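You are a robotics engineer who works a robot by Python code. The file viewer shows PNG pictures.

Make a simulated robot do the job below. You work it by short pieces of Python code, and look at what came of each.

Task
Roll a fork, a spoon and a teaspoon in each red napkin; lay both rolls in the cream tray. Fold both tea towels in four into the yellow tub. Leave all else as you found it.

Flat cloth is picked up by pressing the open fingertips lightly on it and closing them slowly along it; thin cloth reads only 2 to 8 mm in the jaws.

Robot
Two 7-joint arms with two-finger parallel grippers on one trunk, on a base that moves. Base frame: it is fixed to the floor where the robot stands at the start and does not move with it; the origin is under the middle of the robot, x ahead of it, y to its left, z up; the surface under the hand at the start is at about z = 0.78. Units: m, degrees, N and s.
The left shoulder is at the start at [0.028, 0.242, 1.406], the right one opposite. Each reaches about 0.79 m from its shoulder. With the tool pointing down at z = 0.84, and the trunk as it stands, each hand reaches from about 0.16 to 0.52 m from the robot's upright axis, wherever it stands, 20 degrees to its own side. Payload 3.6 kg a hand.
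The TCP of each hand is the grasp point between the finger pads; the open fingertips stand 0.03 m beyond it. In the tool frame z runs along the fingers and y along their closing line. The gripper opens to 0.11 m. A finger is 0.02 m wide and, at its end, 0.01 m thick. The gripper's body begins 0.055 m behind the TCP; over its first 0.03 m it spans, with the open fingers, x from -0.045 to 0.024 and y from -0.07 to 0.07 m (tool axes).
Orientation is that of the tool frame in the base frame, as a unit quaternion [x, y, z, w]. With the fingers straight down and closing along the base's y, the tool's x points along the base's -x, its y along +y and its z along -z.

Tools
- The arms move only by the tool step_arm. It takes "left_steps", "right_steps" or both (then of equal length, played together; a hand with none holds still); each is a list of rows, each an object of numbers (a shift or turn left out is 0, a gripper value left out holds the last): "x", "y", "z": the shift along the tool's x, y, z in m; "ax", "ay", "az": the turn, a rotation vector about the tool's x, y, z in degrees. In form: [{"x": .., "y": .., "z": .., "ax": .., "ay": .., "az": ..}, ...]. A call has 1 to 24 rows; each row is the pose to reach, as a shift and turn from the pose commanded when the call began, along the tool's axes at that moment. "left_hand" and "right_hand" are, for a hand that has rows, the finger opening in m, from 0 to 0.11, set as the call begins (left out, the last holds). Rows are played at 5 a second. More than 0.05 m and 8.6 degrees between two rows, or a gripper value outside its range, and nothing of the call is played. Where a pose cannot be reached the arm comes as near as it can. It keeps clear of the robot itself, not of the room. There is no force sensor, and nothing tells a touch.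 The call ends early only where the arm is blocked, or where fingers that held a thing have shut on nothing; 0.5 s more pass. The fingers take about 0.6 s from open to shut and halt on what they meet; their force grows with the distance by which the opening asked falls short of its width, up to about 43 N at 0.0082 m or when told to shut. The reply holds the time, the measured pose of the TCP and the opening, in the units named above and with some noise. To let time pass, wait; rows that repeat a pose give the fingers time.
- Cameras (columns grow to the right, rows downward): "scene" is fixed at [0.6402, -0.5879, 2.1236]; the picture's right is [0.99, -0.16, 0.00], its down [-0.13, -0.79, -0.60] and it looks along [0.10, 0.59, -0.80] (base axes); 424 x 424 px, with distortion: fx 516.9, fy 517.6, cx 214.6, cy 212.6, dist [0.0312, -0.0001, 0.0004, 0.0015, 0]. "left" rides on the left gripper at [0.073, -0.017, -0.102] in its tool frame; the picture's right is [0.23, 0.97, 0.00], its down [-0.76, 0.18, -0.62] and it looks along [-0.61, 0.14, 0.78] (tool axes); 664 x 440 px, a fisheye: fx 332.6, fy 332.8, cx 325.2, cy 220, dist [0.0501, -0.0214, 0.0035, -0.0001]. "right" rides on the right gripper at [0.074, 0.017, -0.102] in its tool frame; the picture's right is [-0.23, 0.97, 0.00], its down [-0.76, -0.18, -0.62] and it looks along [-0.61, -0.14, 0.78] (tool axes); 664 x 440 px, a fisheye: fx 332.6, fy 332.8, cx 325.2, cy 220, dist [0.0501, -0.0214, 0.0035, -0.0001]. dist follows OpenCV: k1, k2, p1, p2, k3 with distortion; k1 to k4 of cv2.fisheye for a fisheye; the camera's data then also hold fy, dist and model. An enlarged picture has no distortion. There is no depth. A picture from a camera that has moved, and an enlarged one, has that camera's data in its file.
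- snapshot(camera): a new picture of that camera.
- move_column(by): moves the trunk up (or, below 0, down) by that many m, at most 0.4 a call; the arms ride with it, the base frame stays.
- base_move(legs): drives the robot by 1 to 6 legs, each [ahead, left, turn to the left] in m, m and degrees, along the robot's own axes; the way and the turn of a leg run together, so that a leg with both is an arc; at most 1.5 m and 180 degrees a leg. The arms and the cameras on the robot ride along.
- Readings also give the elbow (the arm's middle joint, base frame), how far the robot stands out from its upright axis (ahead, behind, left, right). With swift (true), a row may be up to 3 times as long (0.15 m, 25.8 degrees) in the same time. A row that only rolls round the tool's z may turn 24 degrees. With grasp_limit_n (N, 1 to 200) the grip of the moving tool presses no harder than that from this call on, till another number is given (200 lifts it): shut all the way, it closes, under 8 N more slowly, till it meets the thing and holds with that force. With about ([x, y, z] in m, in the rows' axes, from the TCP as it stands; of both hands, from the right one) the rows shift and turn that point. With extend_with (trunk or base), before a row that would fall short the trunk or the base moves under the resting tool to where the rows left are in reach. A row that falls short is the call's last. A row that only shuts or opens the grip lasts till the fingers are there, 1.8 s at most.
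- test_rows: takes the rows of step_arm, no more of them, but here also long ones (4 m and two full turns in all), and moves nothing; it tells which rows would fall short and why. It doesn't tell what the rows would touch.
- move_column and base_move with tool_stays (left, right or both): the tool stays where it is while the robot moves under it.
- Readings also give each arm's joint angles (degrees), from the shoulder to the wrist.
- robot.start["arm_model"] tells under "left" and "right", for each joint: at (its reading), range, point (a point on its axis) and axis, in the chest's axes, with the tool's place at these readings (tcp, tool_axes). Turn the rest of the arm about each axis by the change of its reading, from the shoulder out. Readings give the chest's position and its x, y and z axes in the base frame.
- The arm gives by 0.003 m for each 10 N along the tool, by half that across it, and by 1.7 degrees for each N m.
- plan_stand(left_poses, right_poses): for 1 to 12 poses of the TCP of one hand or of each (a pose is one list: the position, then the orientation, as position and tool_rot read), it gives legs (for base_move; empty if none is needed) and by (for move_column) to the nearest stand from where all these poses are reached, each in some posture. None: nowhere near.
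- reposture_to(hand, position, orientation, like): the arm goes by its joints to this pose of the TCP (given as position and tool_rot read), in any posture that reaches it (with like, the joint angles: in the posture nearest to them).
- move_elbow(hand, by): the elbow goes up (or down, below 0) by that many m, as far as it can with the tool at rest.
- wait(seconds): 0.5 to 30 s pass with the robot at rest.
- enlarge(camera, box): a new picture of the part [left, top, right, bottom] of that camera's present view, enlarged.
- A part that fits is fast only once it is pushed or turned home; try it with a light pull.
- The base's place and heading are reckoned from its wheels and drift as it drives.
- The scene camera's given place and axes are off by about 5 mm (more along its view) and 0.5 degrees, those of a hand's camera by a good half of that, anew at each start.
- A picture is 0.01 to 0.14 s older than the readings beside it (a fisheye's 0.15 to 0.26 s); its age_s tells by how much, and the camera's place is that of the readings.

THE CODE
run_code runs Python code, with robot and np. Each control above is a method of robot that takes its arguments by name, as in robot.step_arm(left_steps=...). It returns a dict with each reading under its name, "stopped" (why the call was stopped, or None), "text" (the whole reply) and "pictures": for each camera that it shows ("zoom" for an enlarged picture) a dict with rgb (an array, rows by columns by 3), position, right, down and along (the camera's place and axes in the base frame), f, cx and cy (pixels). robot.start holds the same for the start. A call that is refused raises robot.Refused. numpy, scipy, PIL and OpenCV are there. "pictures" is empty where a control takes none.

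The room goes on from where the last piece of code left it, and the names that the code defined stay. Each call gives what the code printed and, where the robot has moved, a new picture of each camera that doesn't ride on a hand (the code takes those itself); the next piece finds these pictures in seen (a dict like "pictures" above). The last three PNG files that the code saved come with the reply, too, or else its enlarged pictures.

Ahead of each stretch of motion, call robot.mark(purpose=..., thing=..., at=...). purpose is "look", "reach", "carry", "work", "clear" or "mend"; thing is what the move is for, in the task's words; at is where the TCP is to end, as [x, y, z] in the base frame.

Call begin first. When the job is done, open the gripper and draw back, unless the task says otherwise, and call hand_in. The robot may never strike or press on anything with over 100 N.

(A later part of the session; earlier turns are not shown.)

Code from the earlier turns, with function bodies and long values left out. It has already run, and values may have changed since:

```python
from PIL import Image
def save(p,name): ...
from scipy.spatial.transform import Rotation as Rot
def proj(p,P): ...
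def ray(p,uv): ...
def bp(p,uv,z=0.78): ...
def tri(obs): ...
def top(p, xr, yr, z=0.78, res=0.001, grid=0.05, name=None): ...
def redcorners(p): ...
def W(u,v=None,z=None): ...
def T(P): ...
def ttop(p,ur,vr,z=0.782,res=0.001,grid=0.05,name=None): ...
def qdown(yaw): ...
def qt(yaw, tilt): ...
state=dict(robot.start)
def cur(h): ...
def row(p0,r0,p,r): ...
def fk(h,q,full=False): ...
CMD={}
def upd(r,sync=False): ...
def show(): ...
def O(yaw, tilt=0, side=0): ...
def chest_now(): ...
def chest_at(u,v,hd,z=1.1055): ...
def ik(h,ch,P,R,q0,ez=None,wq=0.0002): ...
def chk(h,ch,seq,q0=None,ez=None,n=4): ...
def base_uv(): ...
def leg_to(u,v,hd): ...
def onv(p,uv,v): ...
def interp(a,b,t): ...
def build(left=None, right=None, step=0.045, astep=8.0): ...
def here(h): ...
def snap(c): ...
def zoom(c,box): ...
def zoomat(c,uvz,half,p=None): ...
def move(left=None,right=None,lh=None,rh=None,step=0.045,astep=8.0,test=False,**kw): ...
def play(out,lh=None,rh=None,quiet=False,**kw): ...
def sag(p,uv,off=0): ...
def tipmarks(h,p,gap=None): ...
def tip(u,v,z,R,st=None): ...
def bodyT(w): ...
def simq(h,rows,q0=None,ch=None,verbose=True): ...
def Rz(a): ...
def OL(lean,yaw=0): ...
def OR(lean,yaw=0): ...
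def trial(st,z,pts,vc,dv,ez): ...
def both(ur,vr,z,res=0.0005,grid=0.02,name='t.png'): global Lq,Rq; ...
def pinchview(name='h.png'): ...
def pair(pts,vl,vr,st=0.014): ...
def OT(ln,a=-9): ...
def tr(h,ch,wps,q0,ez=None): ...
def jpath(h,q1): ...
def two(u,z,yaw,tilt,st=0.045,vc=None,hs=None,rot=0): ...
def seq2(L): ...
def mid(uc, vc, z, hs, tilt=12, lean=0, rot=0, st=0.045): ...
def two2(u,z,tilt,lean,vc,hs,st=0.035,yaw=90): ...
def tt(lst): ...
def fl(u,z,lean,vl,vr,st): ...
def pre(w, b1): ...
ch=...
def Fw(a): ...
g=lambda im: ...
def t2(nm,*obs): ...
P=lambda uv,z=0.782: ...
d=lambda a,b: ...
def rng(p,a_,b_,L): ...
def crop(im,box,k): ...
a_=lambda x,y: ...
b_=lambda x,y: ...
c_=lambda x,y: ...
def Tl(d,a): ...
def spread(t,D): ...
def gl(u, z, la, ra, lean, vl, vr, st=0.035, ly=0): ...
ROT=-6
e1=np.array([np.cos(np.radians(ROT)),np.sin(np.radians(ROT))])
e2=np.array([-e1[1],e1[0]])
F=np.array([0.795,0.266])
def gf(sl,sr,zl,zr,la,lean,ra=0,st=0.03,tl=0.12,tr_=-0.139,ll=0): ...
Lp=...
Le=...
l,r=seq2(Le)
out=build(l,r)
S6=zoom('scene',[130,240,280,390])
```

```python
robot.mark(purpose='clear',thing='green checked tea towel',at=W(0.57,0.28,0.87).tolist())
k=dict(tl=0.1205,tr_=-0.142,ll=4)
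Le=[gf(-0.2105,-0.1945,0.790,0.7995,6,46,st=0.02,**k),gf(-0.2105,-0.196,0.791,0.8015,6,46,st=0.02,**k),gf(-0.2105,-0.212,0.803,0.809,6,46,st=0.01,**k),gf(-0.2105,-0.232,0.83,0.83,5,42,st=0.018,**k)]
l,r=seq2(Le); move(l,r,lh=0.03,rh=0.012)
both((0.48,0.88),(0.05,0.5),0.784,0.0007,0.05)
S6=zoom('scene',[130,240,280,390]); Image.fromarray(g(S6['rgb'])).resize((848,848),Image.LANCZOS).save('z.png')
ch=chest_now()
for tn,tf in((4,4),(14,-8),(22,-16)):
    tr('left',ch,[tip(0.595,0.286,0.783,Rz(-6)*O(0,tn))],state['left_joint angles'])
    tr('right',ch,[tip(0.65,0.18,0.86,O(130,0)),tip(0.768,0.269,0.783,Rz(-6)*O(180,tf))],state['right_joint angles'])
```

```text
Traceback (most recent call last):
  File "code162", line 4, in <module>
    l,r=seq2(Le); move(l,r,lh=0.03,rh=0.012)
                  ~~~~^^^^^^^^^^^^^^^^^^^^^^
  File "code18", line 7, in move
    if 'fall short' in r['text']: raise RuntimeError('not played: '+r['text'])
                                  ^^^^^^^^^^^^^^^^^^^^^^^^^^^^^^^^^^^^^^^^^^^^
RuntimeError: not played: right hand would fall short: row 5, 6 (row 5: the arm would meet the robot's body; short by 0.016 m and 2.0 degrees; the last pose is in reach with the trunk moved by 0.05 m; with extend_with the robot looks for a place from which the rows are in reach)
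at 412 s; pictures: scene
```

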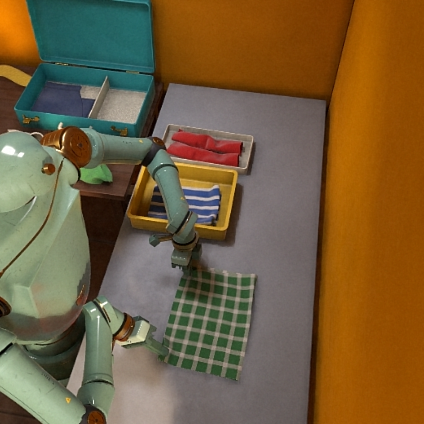

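```python
Le=[gf(-0.2105,-0.1945,0.790,0.7995,6,46,st=0.02,**k),gf(-0.2105,-0.196,0.791,0.8015,6,45,st=0.02,**k),gf(-0.2105,-0.212,0.803,0.807,6,40,st=0.01,**k),gf(-0.2105,-0.232,0.83,0.826,5,31,st=0.018,**k)]
l,r=seq2(Le); move(l,r,lh=0.03,rh=0.012)
both((0.48,0.88),(0.05,0.5),0.784,0.0007,0.05)
S6=zoom('scene',[130,240,280,390]); Image.fromarray(g(S6['rgb'])).resize((848,848),Image.LANCZOS).save('z.png')
ch=chest_now()
for tn,tf in((4,4),(14,-8),(22,-16)):
    tr('left',ch,[tip(0.595,0.286,0.783,Rz(-6)*O(0,tn))],state['left_joint angles'])
    tr('right',ch,[tip(0.65,0.18,0.86,O(130,0)),tip(0.768,0.269,0.783,Rz(-6)*O(180,tf))],state['right_joint angles'])
```

```text
t 413.8 stopped None base uv [0.186 0.246] hd -4.1 chest [0.248 0.243 1.18 ]
left uvz [0.5963 0.4113 0.8593] err [-0.2  0.6 -0.5] 0.3 gap 0.0304 elb [0.455 0.685 1.011] q [47.9, 47.7, -56.9, 124.6, 96.2, -115.5, 100.3]
right uvz [0.5339 0.1507 0.8514] err [-0.1  0.1 -0.3] 0.2 gap 0.0121 elb [ 0.496 -0.122  1.026] q [69.3, 24.7, -102.4, 132.7, 70.5, -128.4, 65.0]
l [0.59 0.29 0.81] err 0.000 0 d 0.395 [  52.   23.  -70.  109.   88. -124.  115.] [0.5  0.56 0.97]
r [0.65 0.18 0.89] err 0.000 0 d 0.449 [  70.   15.  -71.   95.  107. -127.  -17.] [ 0.52 -0.07  1.04]
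r [0.77 0.27 0.81] err 0.010 3 d 0.603 [  80.  -22.  -88.   15.  105.  -90. -114.] [0.52 0.13 1.09]
l [0.59 0.29 0.81] err 0.000 0 d 0.369 [  47.   24.  -70.  116.   74. -124.  116.] [0.48 0.57 0.95]
r [0.65 0.18 0.89] err 0.000 0 d 0.449 [  70.   15.  -71.   95.  107. -127.  -17.] [ 0.52 -0.07  1.04]
r [0.76 0.27 0.81] err 0.000 0 d 0.585 [ 72. -14. -72.  39.  77. -94. -98.] [0.52 0.08 1.05]
l [0.58 0.29 0.81] err 0.000 0 d 0.352 [  43.   25.  -72.  120.   62. -122.  116.] [0.47 0.58 0.94]
r [0.65 0.18 0.89] err 0.000 0 d 0.449 [  70.   15.  -71.   95.  107. -127.  -17.] [ 0.52 -0.07  1.04]
r [0.76 0.27 0.81] err 0.000 0 d 0.564 [ 70.  -9. -77.  52.  70. -93. -89.] [0.52 0.06 1.03]
at 414 s; pictures: scene, t.png, h.png, z.png
```

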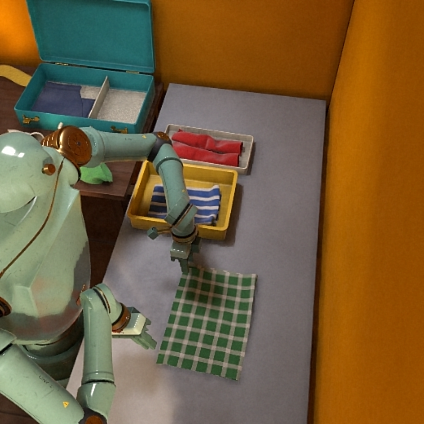

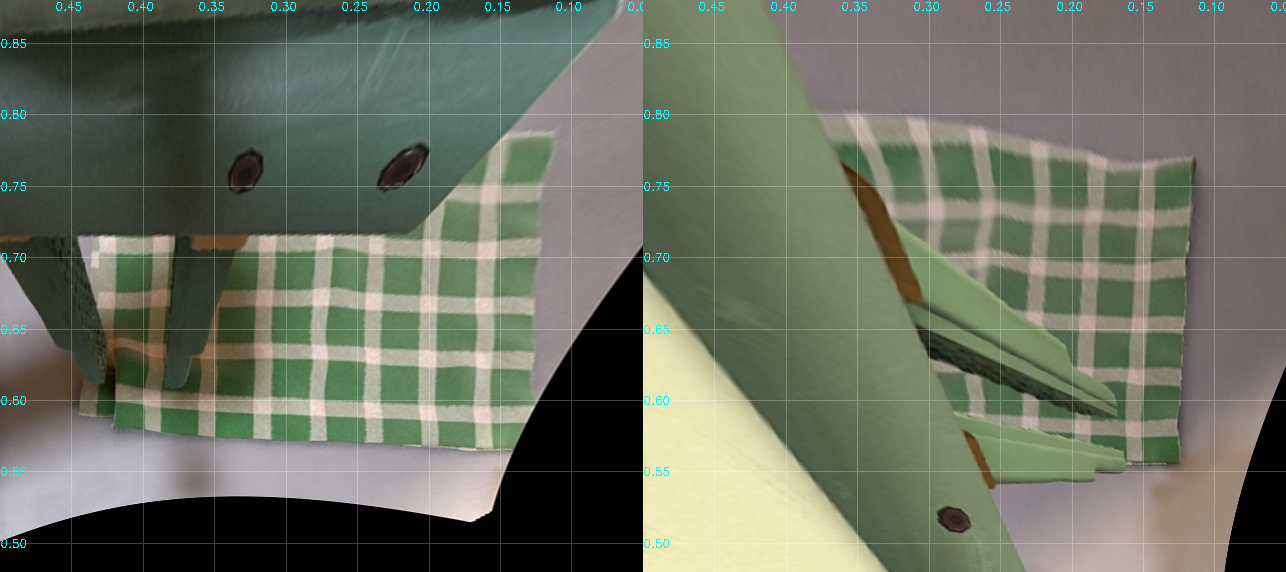

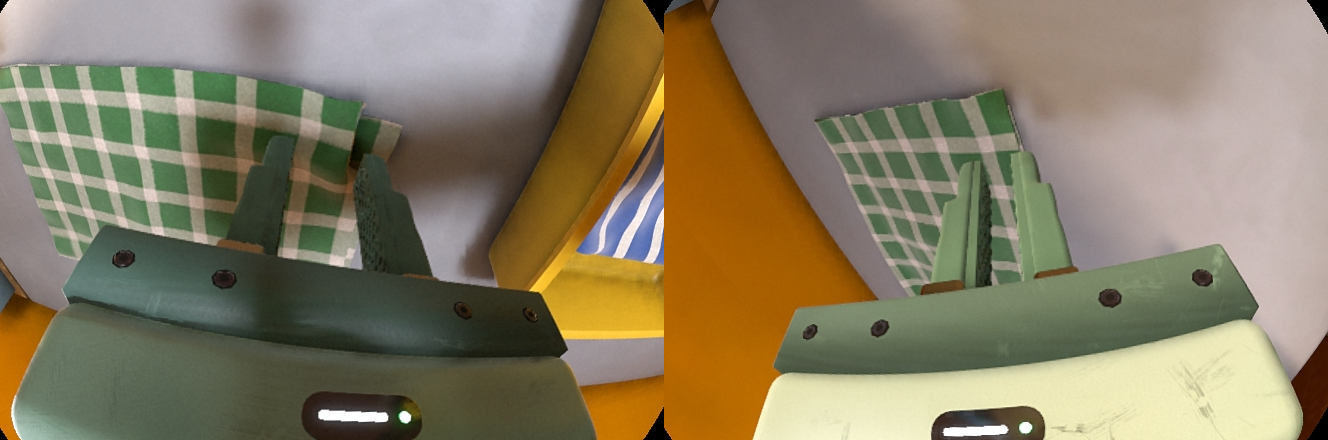

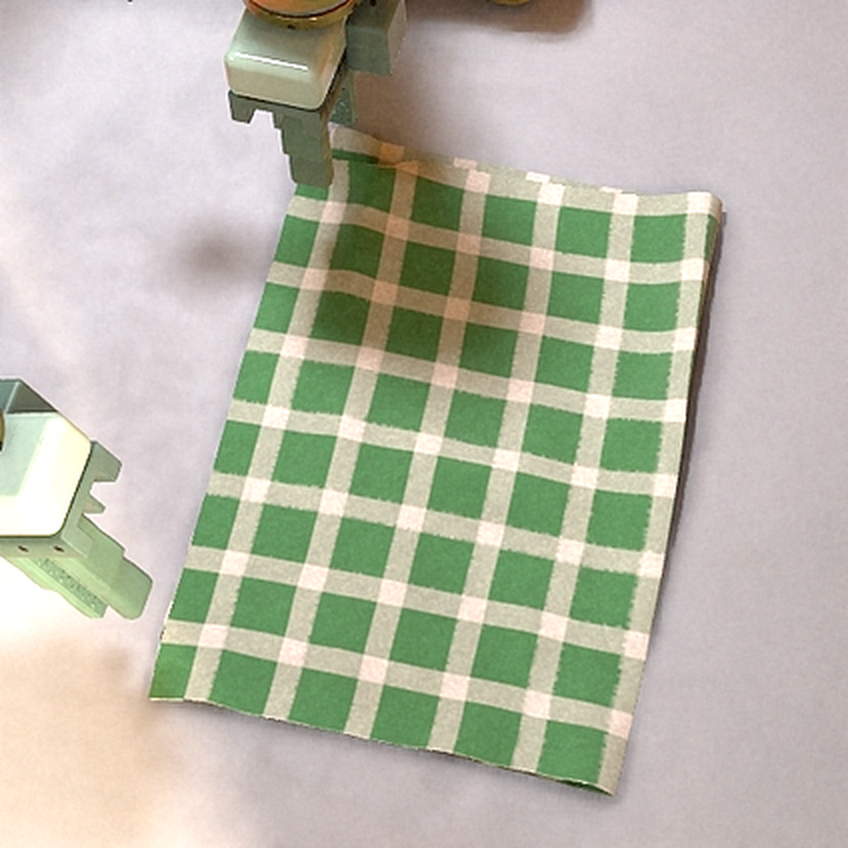

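```python
ttop(S6,(0.53,0.85),(0.08,0.48),0.784,0.0005,0.02,'s.png')
robot.mark(purpose='reach',thing='green checked tea towel',at=W(0.68,0.277,0.81).tolist())
Rl=Rz(-6)*O(0,16); Rr=Rz(-6)*O(180,-10)
l=[tip(0.598,0.36,0.84,Rz(-6)*O(0,9),0.04),tip(0.599,0.286,0.815,Rl,0.04)]
r=[tip(0.65,0.17,0.86,Fw(18)*O(128,0),0.04),tip(0.768,0.266,0.815,Rr,0.04)]
out=build(l,r)
for h in out: simq(h,out[h])
move(l,r,lh=0.08,rh=0.08)
both((0.53,0.85),(0.10,0.46),0.784,0.0005,0.02)
```

```text
left pred q [  52.   25.  -72.  120.   80. -127.  122.] elbow [0.501 0.574 0.97 ] lowest [0.501 0.574 0.97 ] err 0.000
right pred q [ 79.  -8. -85.  49.  89. -94. -90.] elbow [0.541 0.055 1.075] lowest [ 0.502 -0.126  1.04 ] err 0.000
t 416.6 stopped None base uv [0.186 0.246] hd -4.1 chest [0.248 0.243 1.181]
left uvz [0.5898 0.2865 0.8433] err [-0.9 -0.4 -0.5] 0.3 gap 0.0804 elb [0.497 0.573 0.967] q [51.2, 24.7, -71.3, 120.0, 79.6, -128.2, 121.9]
right uvz [0.7632 0.2669 0.844 ] err [ 0.4  0.3 -0.5] 0.2 gap 0.0799 elb [0.542 0.057 1.08 ] q [79.5, -8.8, -86.4, 48.6, 90.4, -92.7, -90.7]
at 417 s; pictures: scene, s.png, t.png, h.png
```

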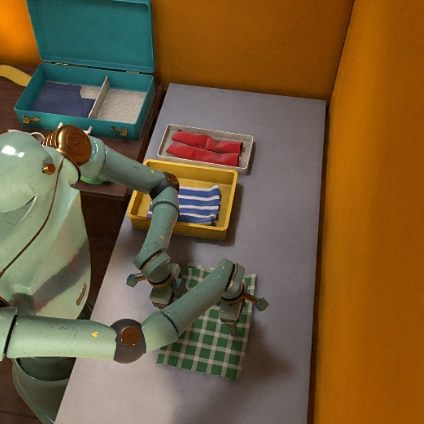

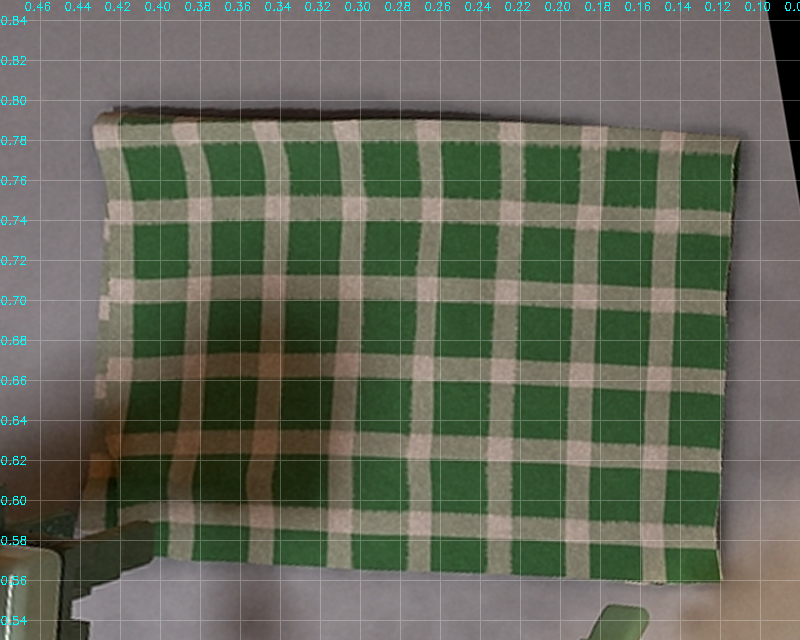

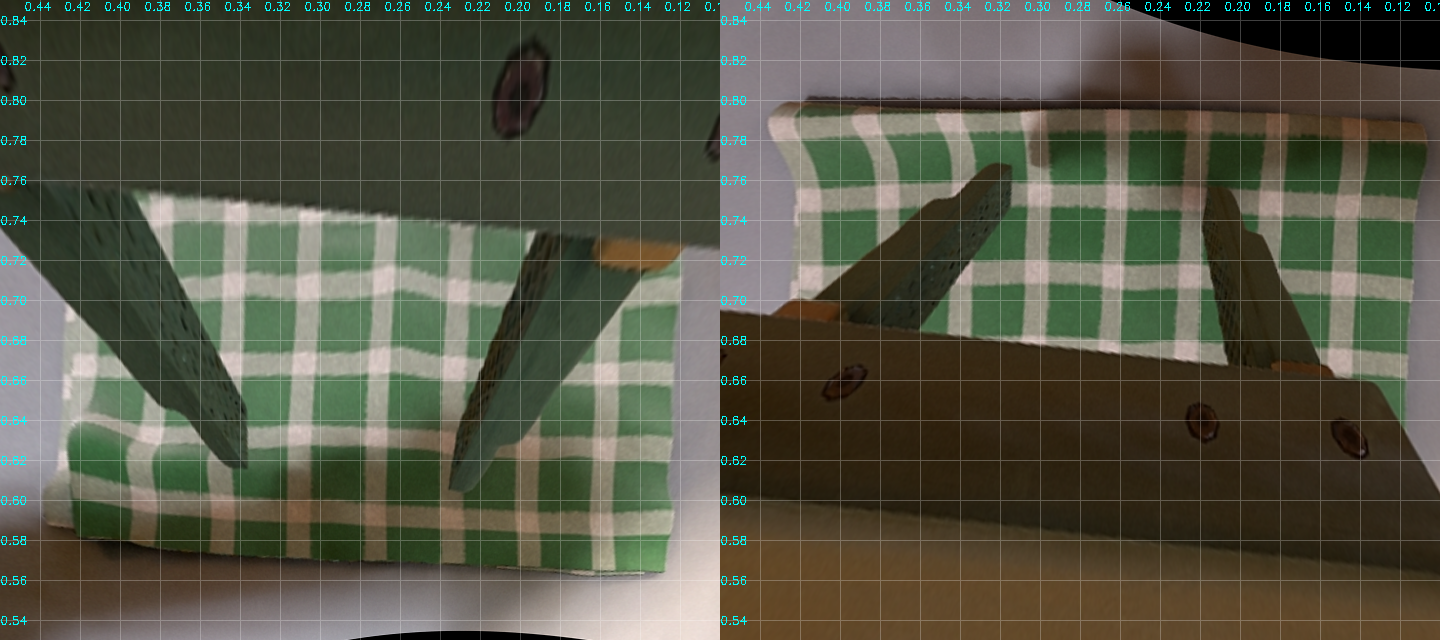

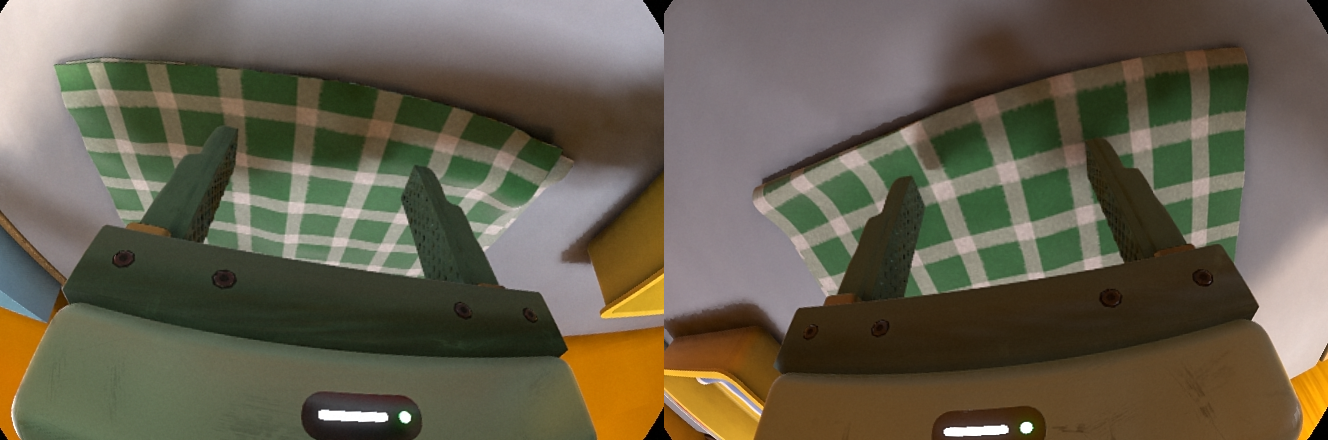

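```python
Rl=Rz(-2.6)*O(0,14); Rr=Rz(-2.6)*O(180,-10)
l=[tip(0.598,0.279,0.791,Rl,0.02),tip(0.598,0.279,0.7813,Rl,0.005)]; r=[tip(0.769,0.271,0.791,Rr,0.02),tip(0.769,0.271,0.782,Rr,0.005)]
out=build(l,r)
for h in out: simq(h,out[h])
move(l,r)
both((0.53,0.85),(0.10,0.46),0.784,0.0005,0.02)
```

```text
left pred q [  48.   23.  -72.  114.   75. -124.  120.] elbow [0.488 0.562 0.954] lowest [0.488 0.562 0.954] err 0.000
right pred q [ 77. -12. -88.  42.  87. -86. -99.] elbow [0.533 0.072 1.066] lowest [0.533 0.072 1.066] err 0.000
t 418.3 stopped None base uv [0.186 0.246] hd -4.1 chest [0.246 0.242 1.181]
left uvz [0.5901 0.2794 0.8135] err [-0.7  0.   3.1] 0.3 gap 0.0799 elb [0.489 0.563 0.955] q [48.8, 22.6, -71.9, 114.3, 75.2, -124.0, 120.6]
right uvz [0.7636 0.272  0.8155] err [-0.2  0.8  4. ] 0.2 gap 0.0797 elb [0.534 0.071 1.066] q [76.6, -11.5, -86.8, 42.5, 86.6, -87.0, -98.7]
at 418 s; pictures: scene, t.png, h.png
```

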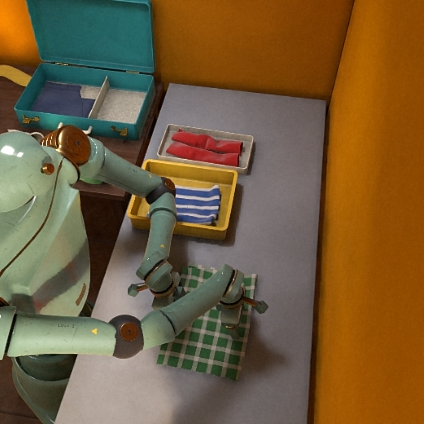

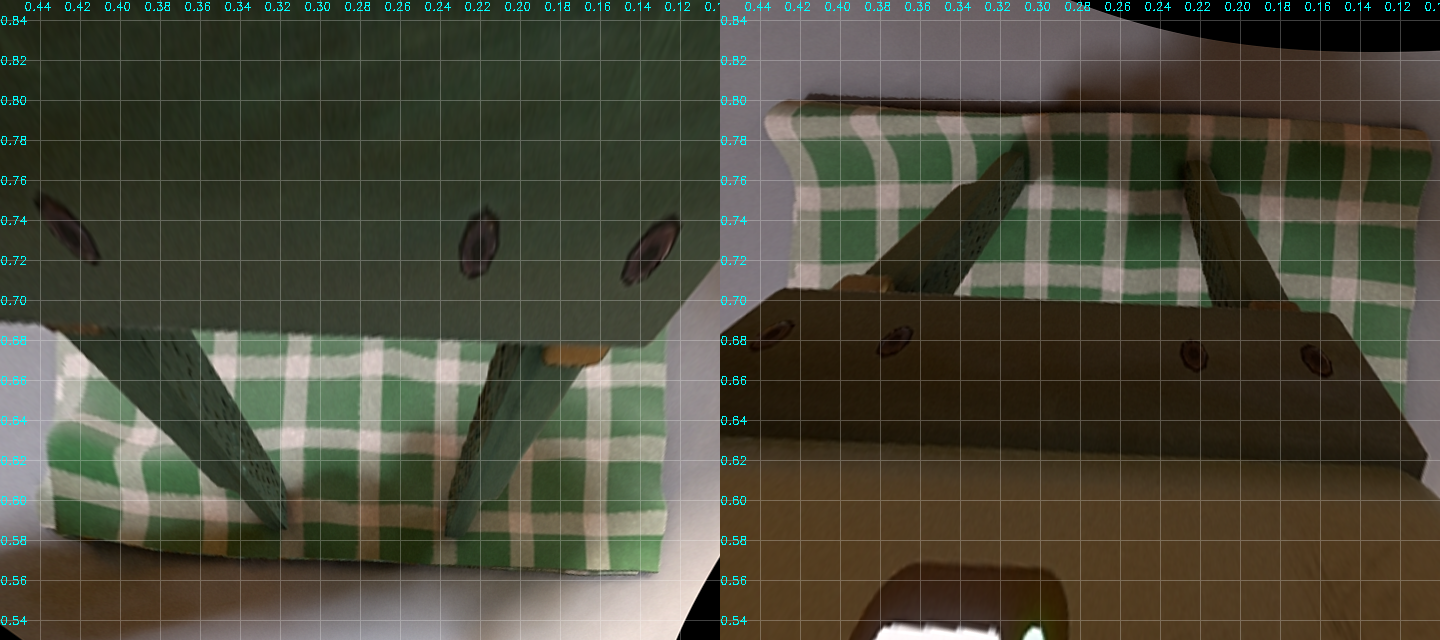

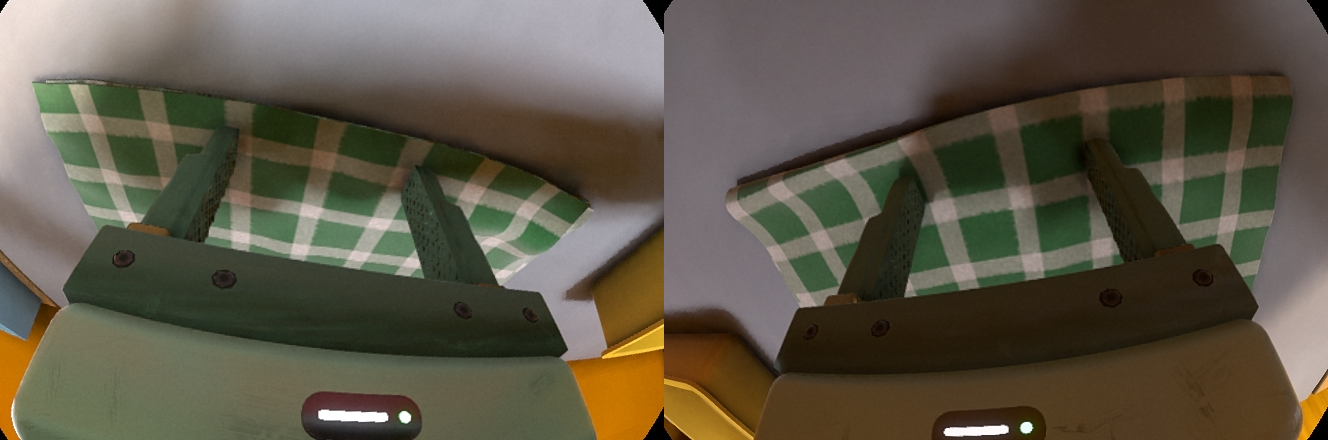

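```python
r=upd(robot.step_arm(left_steps=[{}],right_steps=[{}],left_hand=0.0,right_hand=0.0,grasp_limit_n=7.5)); show()
both((0.53,0.85),(0.10,0.46),0.784,0.0005,0.02)
```

```text
t 423.9 stopped None base uv [0.186 0.246] hd -4.1 chest [0.246 0.243 1.181]
left uvz [0.59   0.2798 0.8135] err [-0.7  0.4  3.1] 0.6 gap 0.0049 elb [0.487 0.563 0.955] q [48.6, 22.8, -72.0, 114.6, 74.5, -123.8, 120.7]
right uvz [0.7635 0.2725 0.8151] err [-0.3  1.3  3.6] 0.4 gap 0.0056 elb [0.534 0.071 1.066] q [76.4, -11.4, -86.4, 42.5, 86.4, -87.1, -99.2]
at 424 s; pictures: scene, t.png, h.png
```

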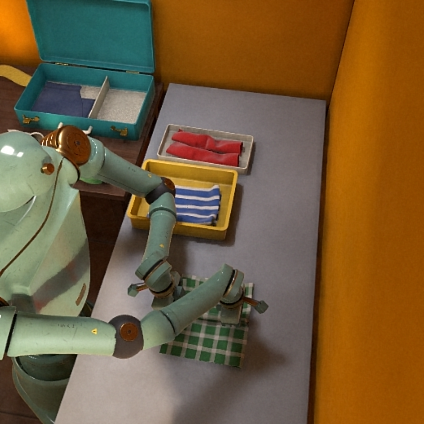

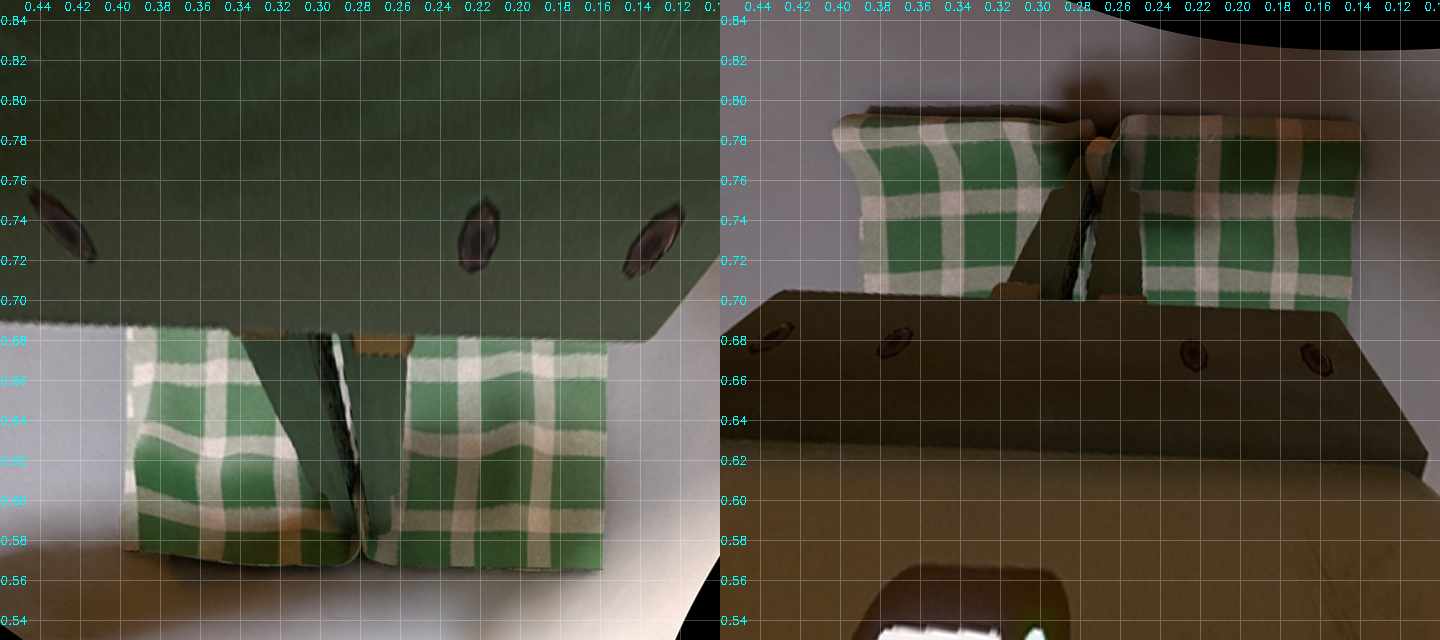

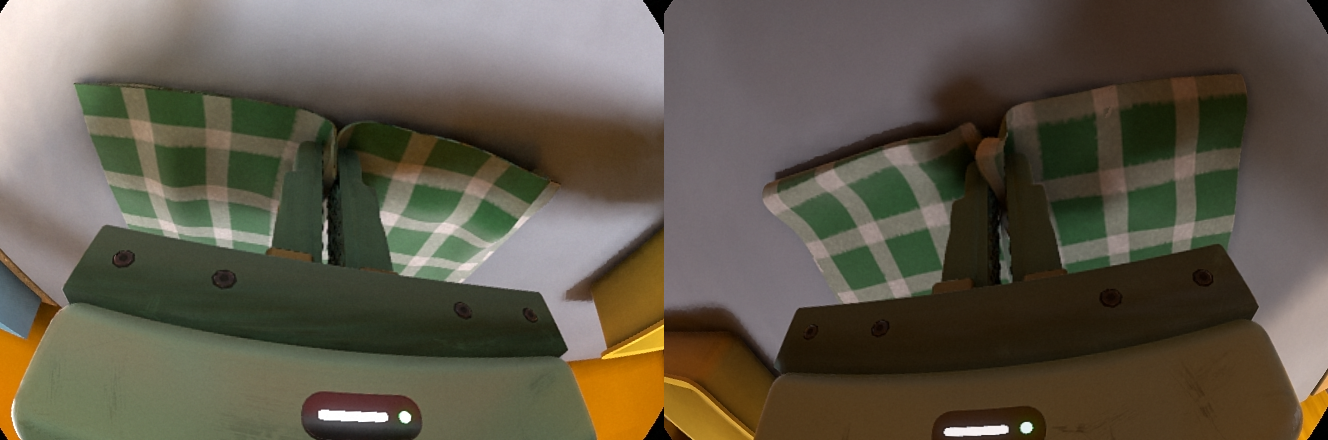

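```python
HS3=0.0856
def mid2(uc,vc,z,lean=0,rot=0,st=0.03):
    d=np.array([np.cos(np.radians(rot)),np.sin(np.radians(rot))])*HS3
    R_=Rz(rot)*Rot.from_rotvec(W(1,0,0)*np.radians(lean))
    return tip(uc-d[0],vc-d[1],z,R_*O(0,12),st),tip(uc+d[0],vc+d[1],z,R_*O(180,-7),st)
B1=(0.13,0.39,39)
ch=chest_at(*B1,1.181)
seq=[mid2(0.54,0.71,1.0),mid2(0.54,0.737,0.91),mid2(0.54,0.68,0.86,10),mid2(0.54,0.62,0.82,17),mid2(0.54,0.58,0.92,8)]
for i,h in enumerate(('left','right')): tr(h,ch,[s[i] for s in seq],state[h+'_joint angles'])
a0=(tip(0.598,0.279,0.80,Rl,0.015),tip(0.769,0.271,0.80,Rr,0.015))
a1=mid2(0.68,0.272,0.92,0,-4)
a2=tuple(pre(w,B1) for w in mid2(0.54,0.715,1.0))
print(a2[0][0],a2[1][0])
a15=mid2(0.69,0.235,0.975,0,-24)
l,r=seq2([a0,a1,a15,a2]); out=build(l,r)
for h in out: simq(h,out[h])
if move(l,r,test=True):
    robot.mark(purpose='carry',thing='green checked tea towel',at=W(0.54,0.62,0.85).tolist())
    upd(robot.step_arm(left_steps=[{}],right_steps=[{}],left_hand=0.0,right_hand=0.0,grasp_limit_n=25))
    move(l,r)
    Lq=snap('left');Rq=snap('right');Image.fromarray(np.hstack([g(Lq['rgb']),g(Rq['rgb'])])).save('h.png')
    z=zoom('scene',[130,210,290,370]); Image.fromarray(g(z['rgb'])).resize((848,848),Image.LANCZOS).save('z.png')
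```

```text
l [0.45 0.71 1.03] err 0.000 0 d 0.378 [  82.   22.  -63.  114.  123. -135.   94.] [0.21 0.88 1.1 ]
l [0.45 0.74 0.94] err 0.000 0 d 0.387 [  65.   23.  -58.  111.  104. -131.   80.] [0.17 0.87 1.02]
l [0.45 0.67 0.89] err 0.000 0 d 0.383 [  62.   15.  -71.  112.   92. -136.   92.] [0.2  0.83 0.99]
l [0.45 0.61 0.85] err 0.000 0 d 0.404 [  59.    5.  -82.  107.   85. -141.  103.] [0.23 0.78 0.98]
l [0.45 0.58 0.95] err 0.000 0 d 0.379 [  76.    2.  -79.  113.  111. -142.  117.] [0.28 0.79 1.05]
r [0.62 0.71 1.03] err 0.000 0 d 0.524 [ 108.   12.  -96.   71.  127. -109.  -48.] [0.61 0.42 1.22]
r [0.62 0.74 0.94] err 0.000 0 d 0.548 [  98.    5.  -97.   60.  116. -100.  -54.] [0.59 0.45 1.16]
r [0.62 0.67 0.89] err 0.000 0 d 0.475 [ 92.  24. -98.  87.  98. -84. -49.] [0.64 0.36 1.13]
r [0.62 0.61 0.85] err 0.000 0 d 0.422 [ 85.  38. -98. 102.  82. -73. -48.] [0.65 0.28 1.11]
r [0.62 0.58 0.95] err 0.000 0 d 0.392 [101.  41. -99. 110. 106. -91. -43.] [0.66 0.27 1.18]
[0.6399555  0.26573173 1.02934443] [0.76684403 0.14699154 1.02977638]
left pred q [  76.   19.  -57.  113.  127. -146.   99.] elbow [0.572 0.542 1.074] lowest [0.491 0.562 0.958] err 0.000
right pred q [ 101.   11.  -86.   69.  123. -118.  -44.] elbow [ 0.557 -0.052  1.194] lowest [0.534 0.07  1.069] err 0.000
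13 rows; every row is in reach
t 427.6 stopped None base uv [0.186 0.246] hd -4.1 chest [0.248 0.243 1.181]
left uvz [0.6392 0.2666 1.0289] err [-0.8  0.9 -0.4] 0.1 gap 0.0041 elb [0.576 0.551 1.088] q [78.6, 21.1, -60.2, 113.4, 124.6, -139.4, 95.6]
right uvz [0.7666 0.148  1.0298] err [-0.3  1.1  0. ] 0.1 gap 0.0036 elb [ 0.558 -0.053  1.19 ] q [100.5, 11.0, -84.8, 69.4, 123.1, -119.0, -42.9]
at 428 s; pictures: scene, h.png, z.png
```

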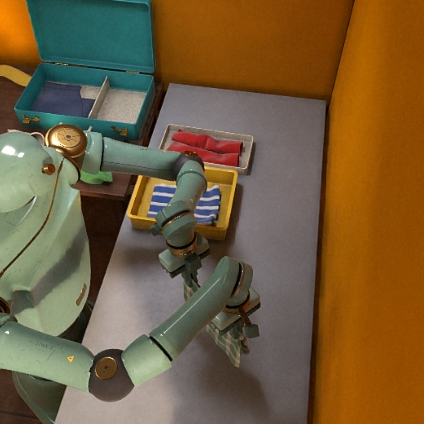

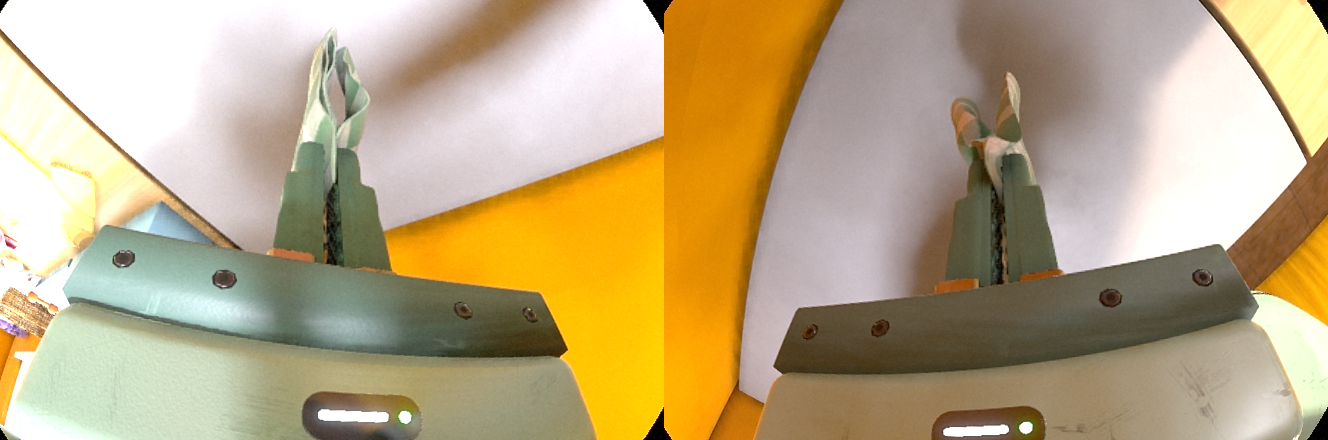

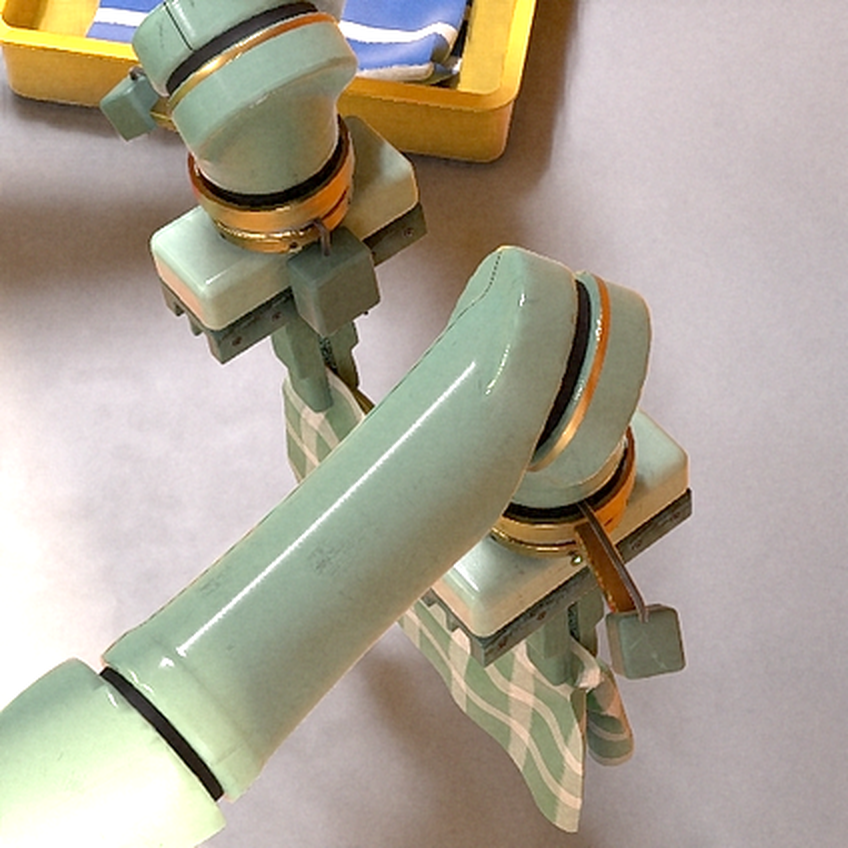

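```python
leg=leg_to(*B1); print(leg)
r=upd(robot.base_move(legs=[leg]),True); print(r['stopped']); show()
Lq=snap('left');Rq=snap('right');Image.fromarray(np.hstack([Lq['rgb'],Rq['rgb']])).save('h.png')
Image.fromarray(np.hstack([ttop(Lq,(0.33,0.74),(0.48,0.86),0.85,0.0007,0.05),ttop(Rq,(0.33,0.74),(0.48,0.86),0.85,0.0007,0.05)])).save('t.png')
z=zoom('scene',[110,100,270,260]); Image.fromarray(z['rgb']).resize((848,848),Image.LANCZOS).save('z.png')
```

```text
[-0.010022503725845622, 0.15790770109434485, 43.099999999999994]
None
t 431.6 stopped None base uv [0.135 0.391] hd 38.5 chest [0.179 0.425 1.181]
left uvz [0.4523 0.7071 1.0295] err [0. 0. 0.] 0.0 gap 0.0041 elb [0.214 0.874 1.089] q [78.7, 21.0, -60.2, 113.2, 124.7, -139.4, 95.5]
right uvz [0.6258 0.7059 1.0296] err [0. 0. 0.] 0.0 gap 0.0036 elb [0.608 0.417 1.19 ] q [100.5, 11.0, -84.9, 69.4, 123.0, -119.0, -42.9]
at 433 s; pictures: scene, h.png, t.png, z.png
```

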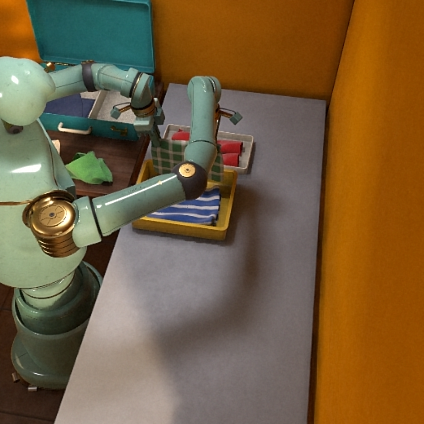

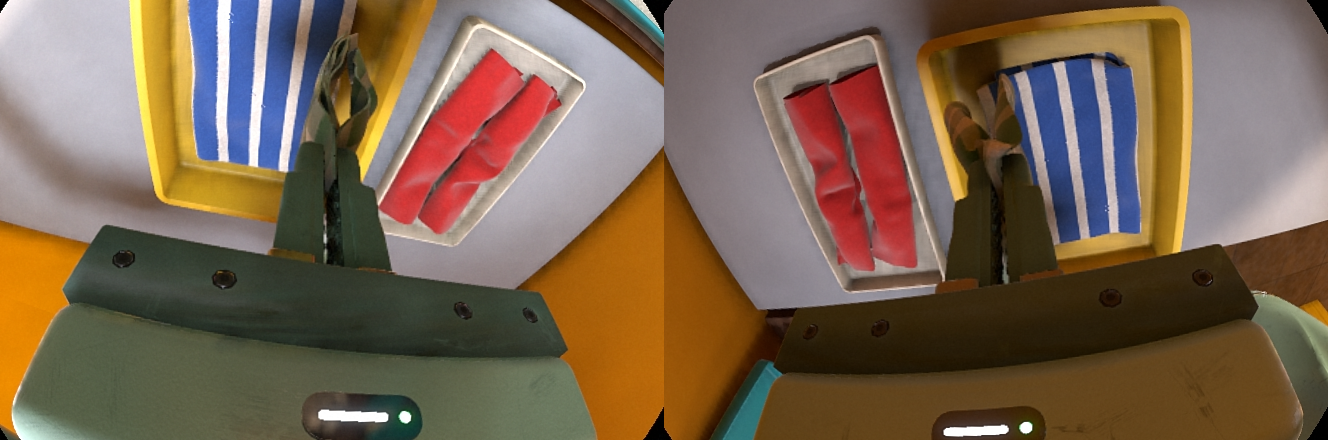

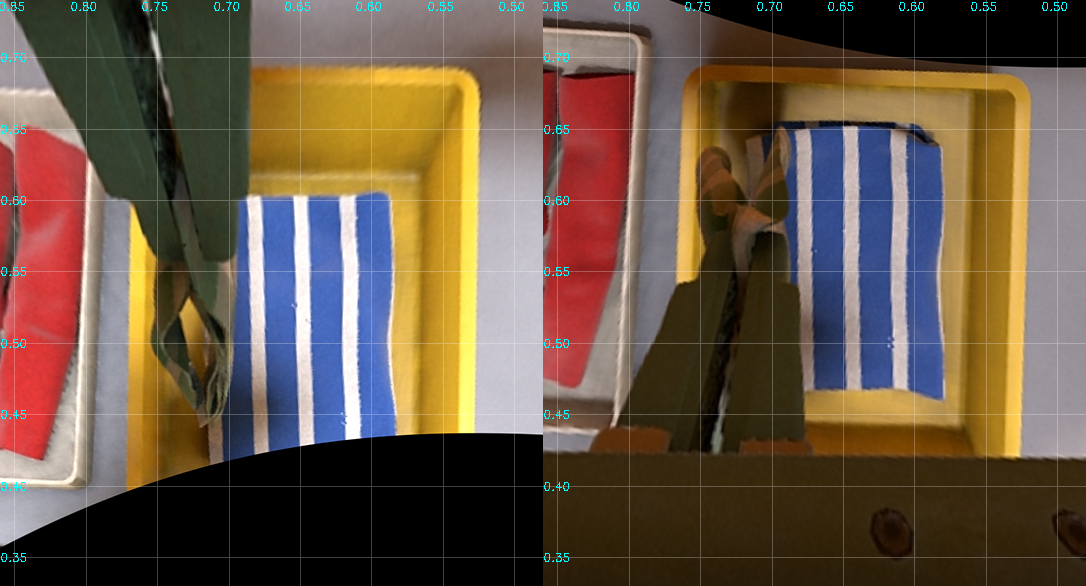

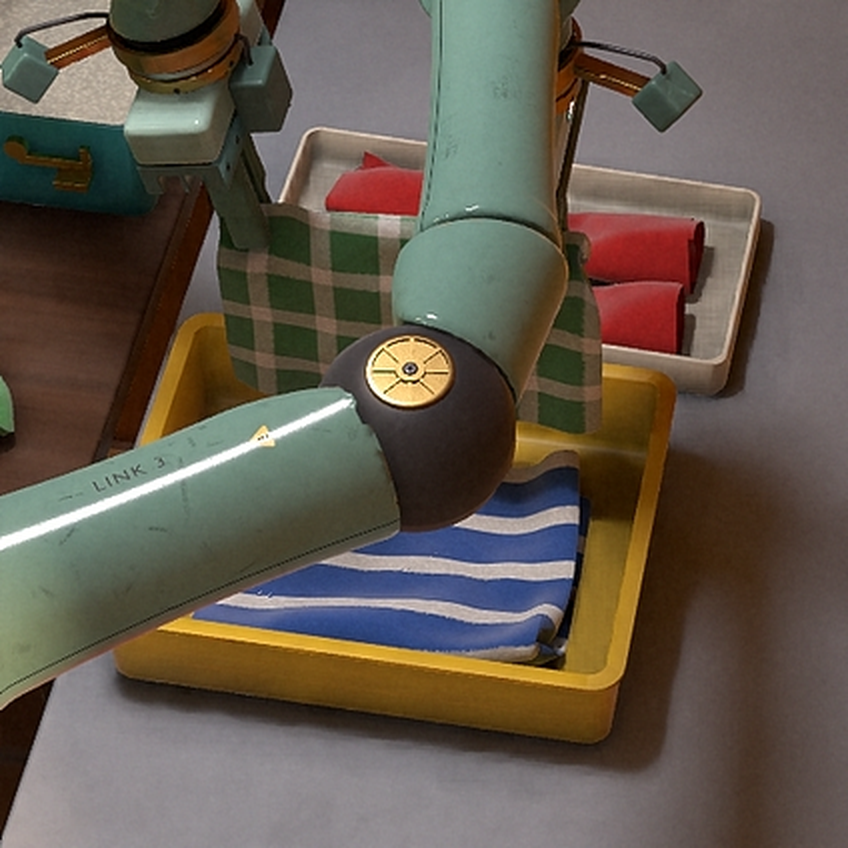

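```python
p=snap('scene')
print('suitcase foot',T(bp(z,(150/2,215/2),0.78)).round(3),'foot if lower',T(bp(z,(150/2,215/2),0.74)).round(3))
for z_ in(0.84,0.87,0.9): print(z_,T(bp(p,(141,124),z_)).round(3),T(bp(p,(18,108),z_)).round(3))
UC=0.538
L=[mid2(UC,0.712,0.975,0,0,0.03),mid2(UC,0.722,0.95,0,0,0.025),mid2(UC,0.737,0.926,2,0,0.018),mid2(UC,0.73,0.906,4,0,0.015),
   mid2(UC,0.703,0.887,7,0,0.018),mid2(UC,0.672,0.867,10,0,0.018),mid2(UC,0.645,0.848,13,0,0.018)]
Le=[mid2(UC,0.625,0.834,15,0,0.017),mid2(UC,0.612,0.822,17,0,0.014)]
l,r=seq2(L+Le); out=build(l,r)
for h in out:
    q,E=simq(h,out[h])
    if h=='left': print(E[::3].round(3))
move(l,r,test=True)
```

```text
suitcase foot [0.304 0.914 0.78 ] foot if lower [0.289 0.952 0.74 ]
0.84 [0.314 0.939 0.84 ] [-0.146  0.944  0.84 ]
0.87 [0.326 0.908 0.87 ] [-0.124  0.914  0.87 ]
0.9 [0.337 0.878 0.9  ] [-0.102  0.884  0.9  ]
left pred q [  55.    5.  -80.  108.   86. -146.  105.] elbow [0.227 0.767 0.966] lowest [0.227 0.767 0.966] err 0.000
[[0.201 0.872 1.065]
 [0.184 0.864 1.03 ]
 [0.178 0.851 1.006]
 [0.193 0.83  0.993]
 [0.208 0.807 0.982]
 [0.222 0.78  0.971]]
right pred q [ 73.  38. -84. 103.  81. -83. -49.] elbow [0.637 0.264 1.067] lowest [0.637 0.264 1.067] err 0.000
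18 rows; every row is in reach
at 435 s; pictures: scene
```

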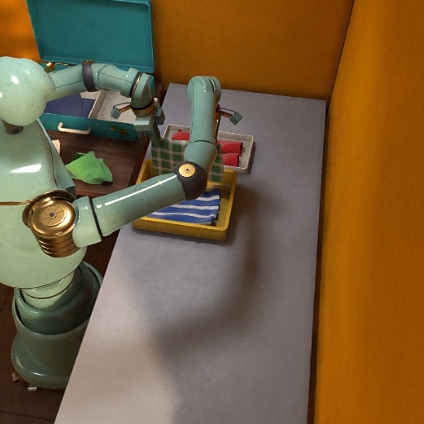

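```python
l,r=seq2(L); move(l,r)
Lq=snap('left');Rq=snap('right');Image.fromarray(np.hstack([g(Lq['rgb']),g(Rq['rgb'])])).save('h.png')
Image.fromarray(g(np.hstack([ttop(Lq,(0.33,0.74),(0.48,0.86),0.795,0.0007,0.05),ttop(Rq,(0.33,0.74),(0.48,0.86),0.795,0.0007,0.05)]))).save('t.png')
z=zoom('scene',[110,120,250,260]); Image.fromarray(z['rgb']).resize((848,848),Image.LANCZOS).save('z.png')
```

```text
t 438.2 stopped None base uv [0.135 0.391] hd 38.5 chest [0.179 0.424 1.181]
left uvz [0.4462 0.6383 0.8761] err [ 0.1 -0.1 -0.5] 0.1 gap 0.0041 elb [0.217 0.805 0.99 ] q [60.2, 11.1, -76.6, 112.4, 91.0, -140.0, 99.7]
right uvz [0.6194 0.6379 0.8768] err [-0.6 -0.4 -0.2] 0.2 gap 0.0036 elb [0.636 0.31  1.083] q [78.4, 30.4, -84.0, 96.0, 89.3, -91.7, -46.8]
at 438 s; pictures: scene, h.png, t.png, z.png
```

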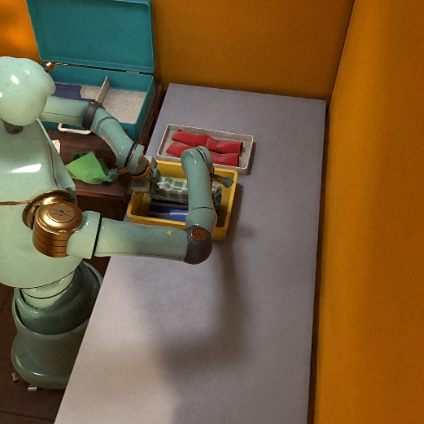

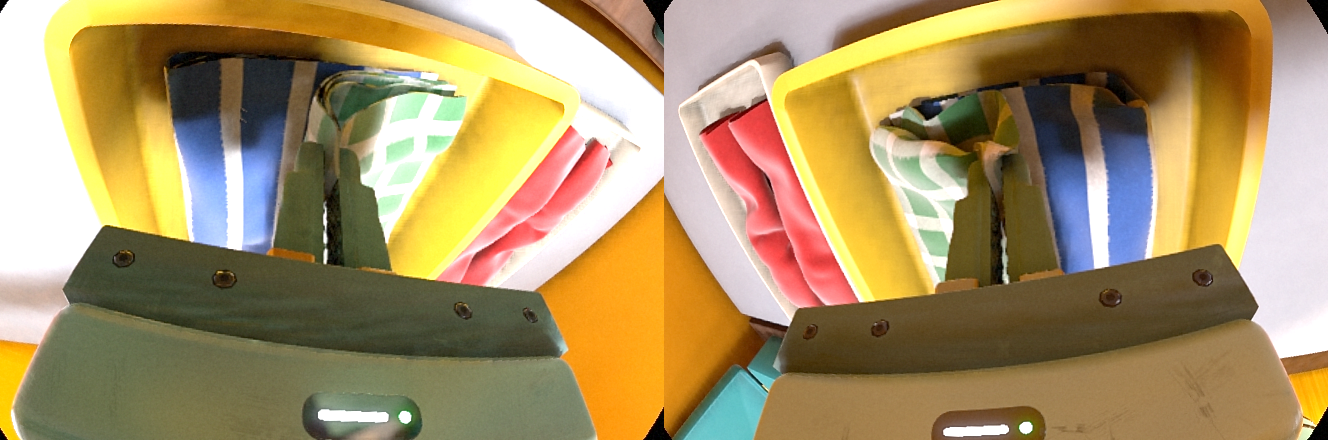

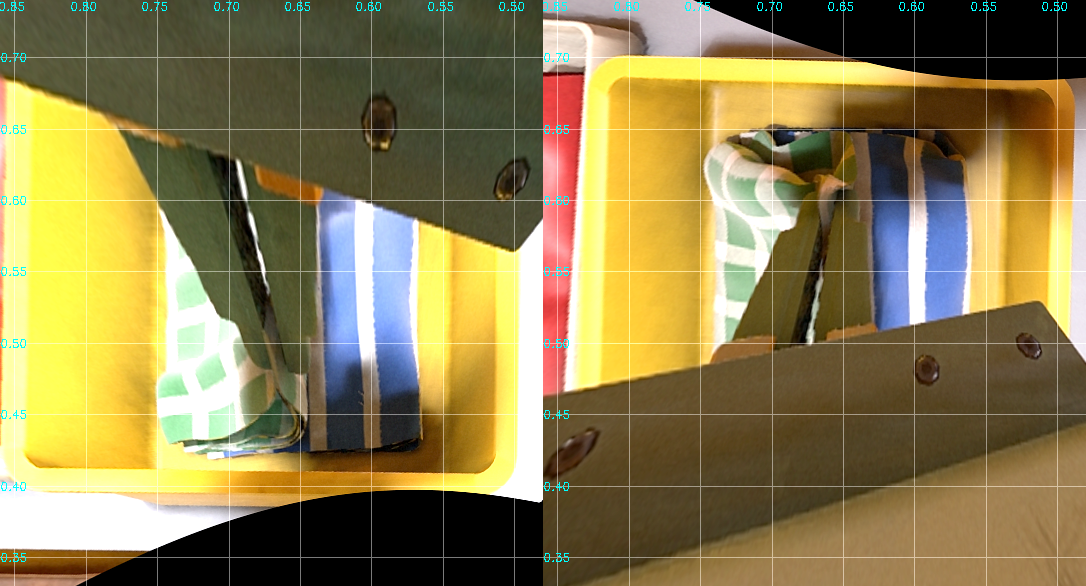

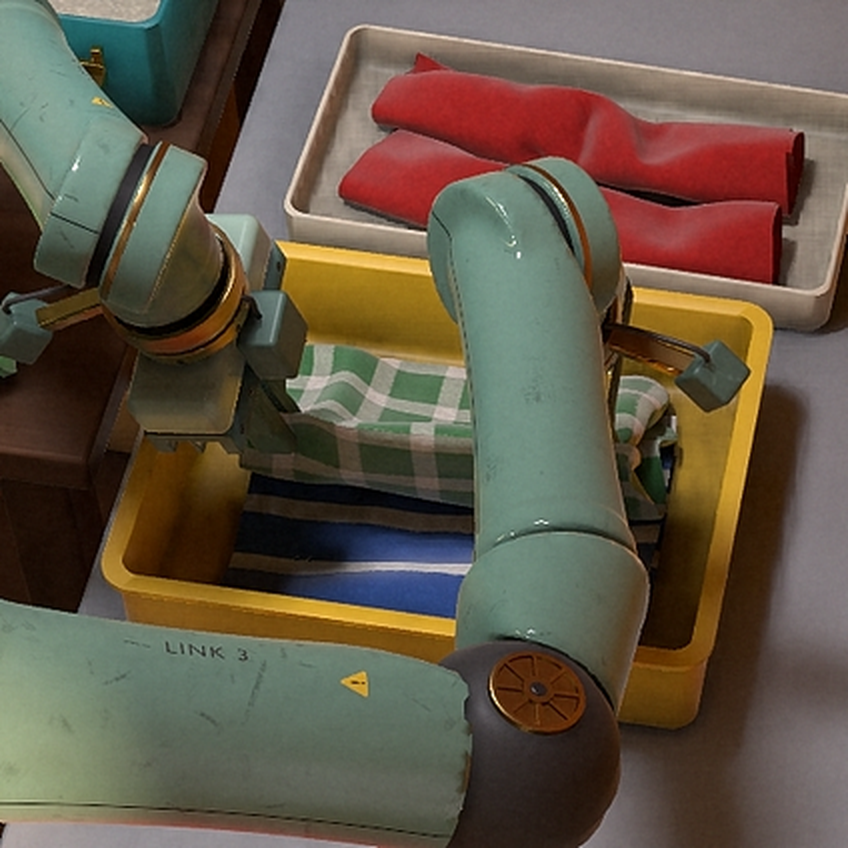

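```python
Le=[mid2(UC,0.622,0.835,15,0,0.016),mid2(UC,0.606,0.822,17,0,0.012)]
l,r=seq2(Le); move(l,r)
Lq=snap('left');Rq=snap('right');Image.fromarray(np.hstack([Lq['rgb'],Rq['rgb']])).save('h.png')
Image.fromarray(np.hstack([ttop(Lq,(0.33,0.74),(0.48,0.86),0.80,0.0007,0.05),ttop(Rq,(0.33,0.74),(0.48,0.86),0.80,0.0007,0.05)])).save('t.png')
z=zoom('scene',[110,120,250,260]); Image.fromarray(z['rgb']).resize((848,848),Image.LANCZOS).save('z.png')
```

```text
t 439.5 stopped None base uv [0.135 0.391] hd 38.5 chest [0.179 0.424 1.181]
left uvz [0.4461 0.5971 0.8499] err [-0.1 -0.3 -0.2] 0.0 gap 0.0041 elb [0.237 0.772 0.98 ] q [59.0, 4.3, -84.0, 107.8, 87.3, -142.2, 106.2]
right uvz [0.6194 0.5969 0.8511] err [-0.6 -0.3  0.6] 0.3 gap 0.0036 elb [0.637 0.257 1.066] q [72.4, 39.2, -83.3, 104.7, 80.2, -83.9, -48.4]
at 440 s; pictures: scene, h.png, t.png, z.png
```

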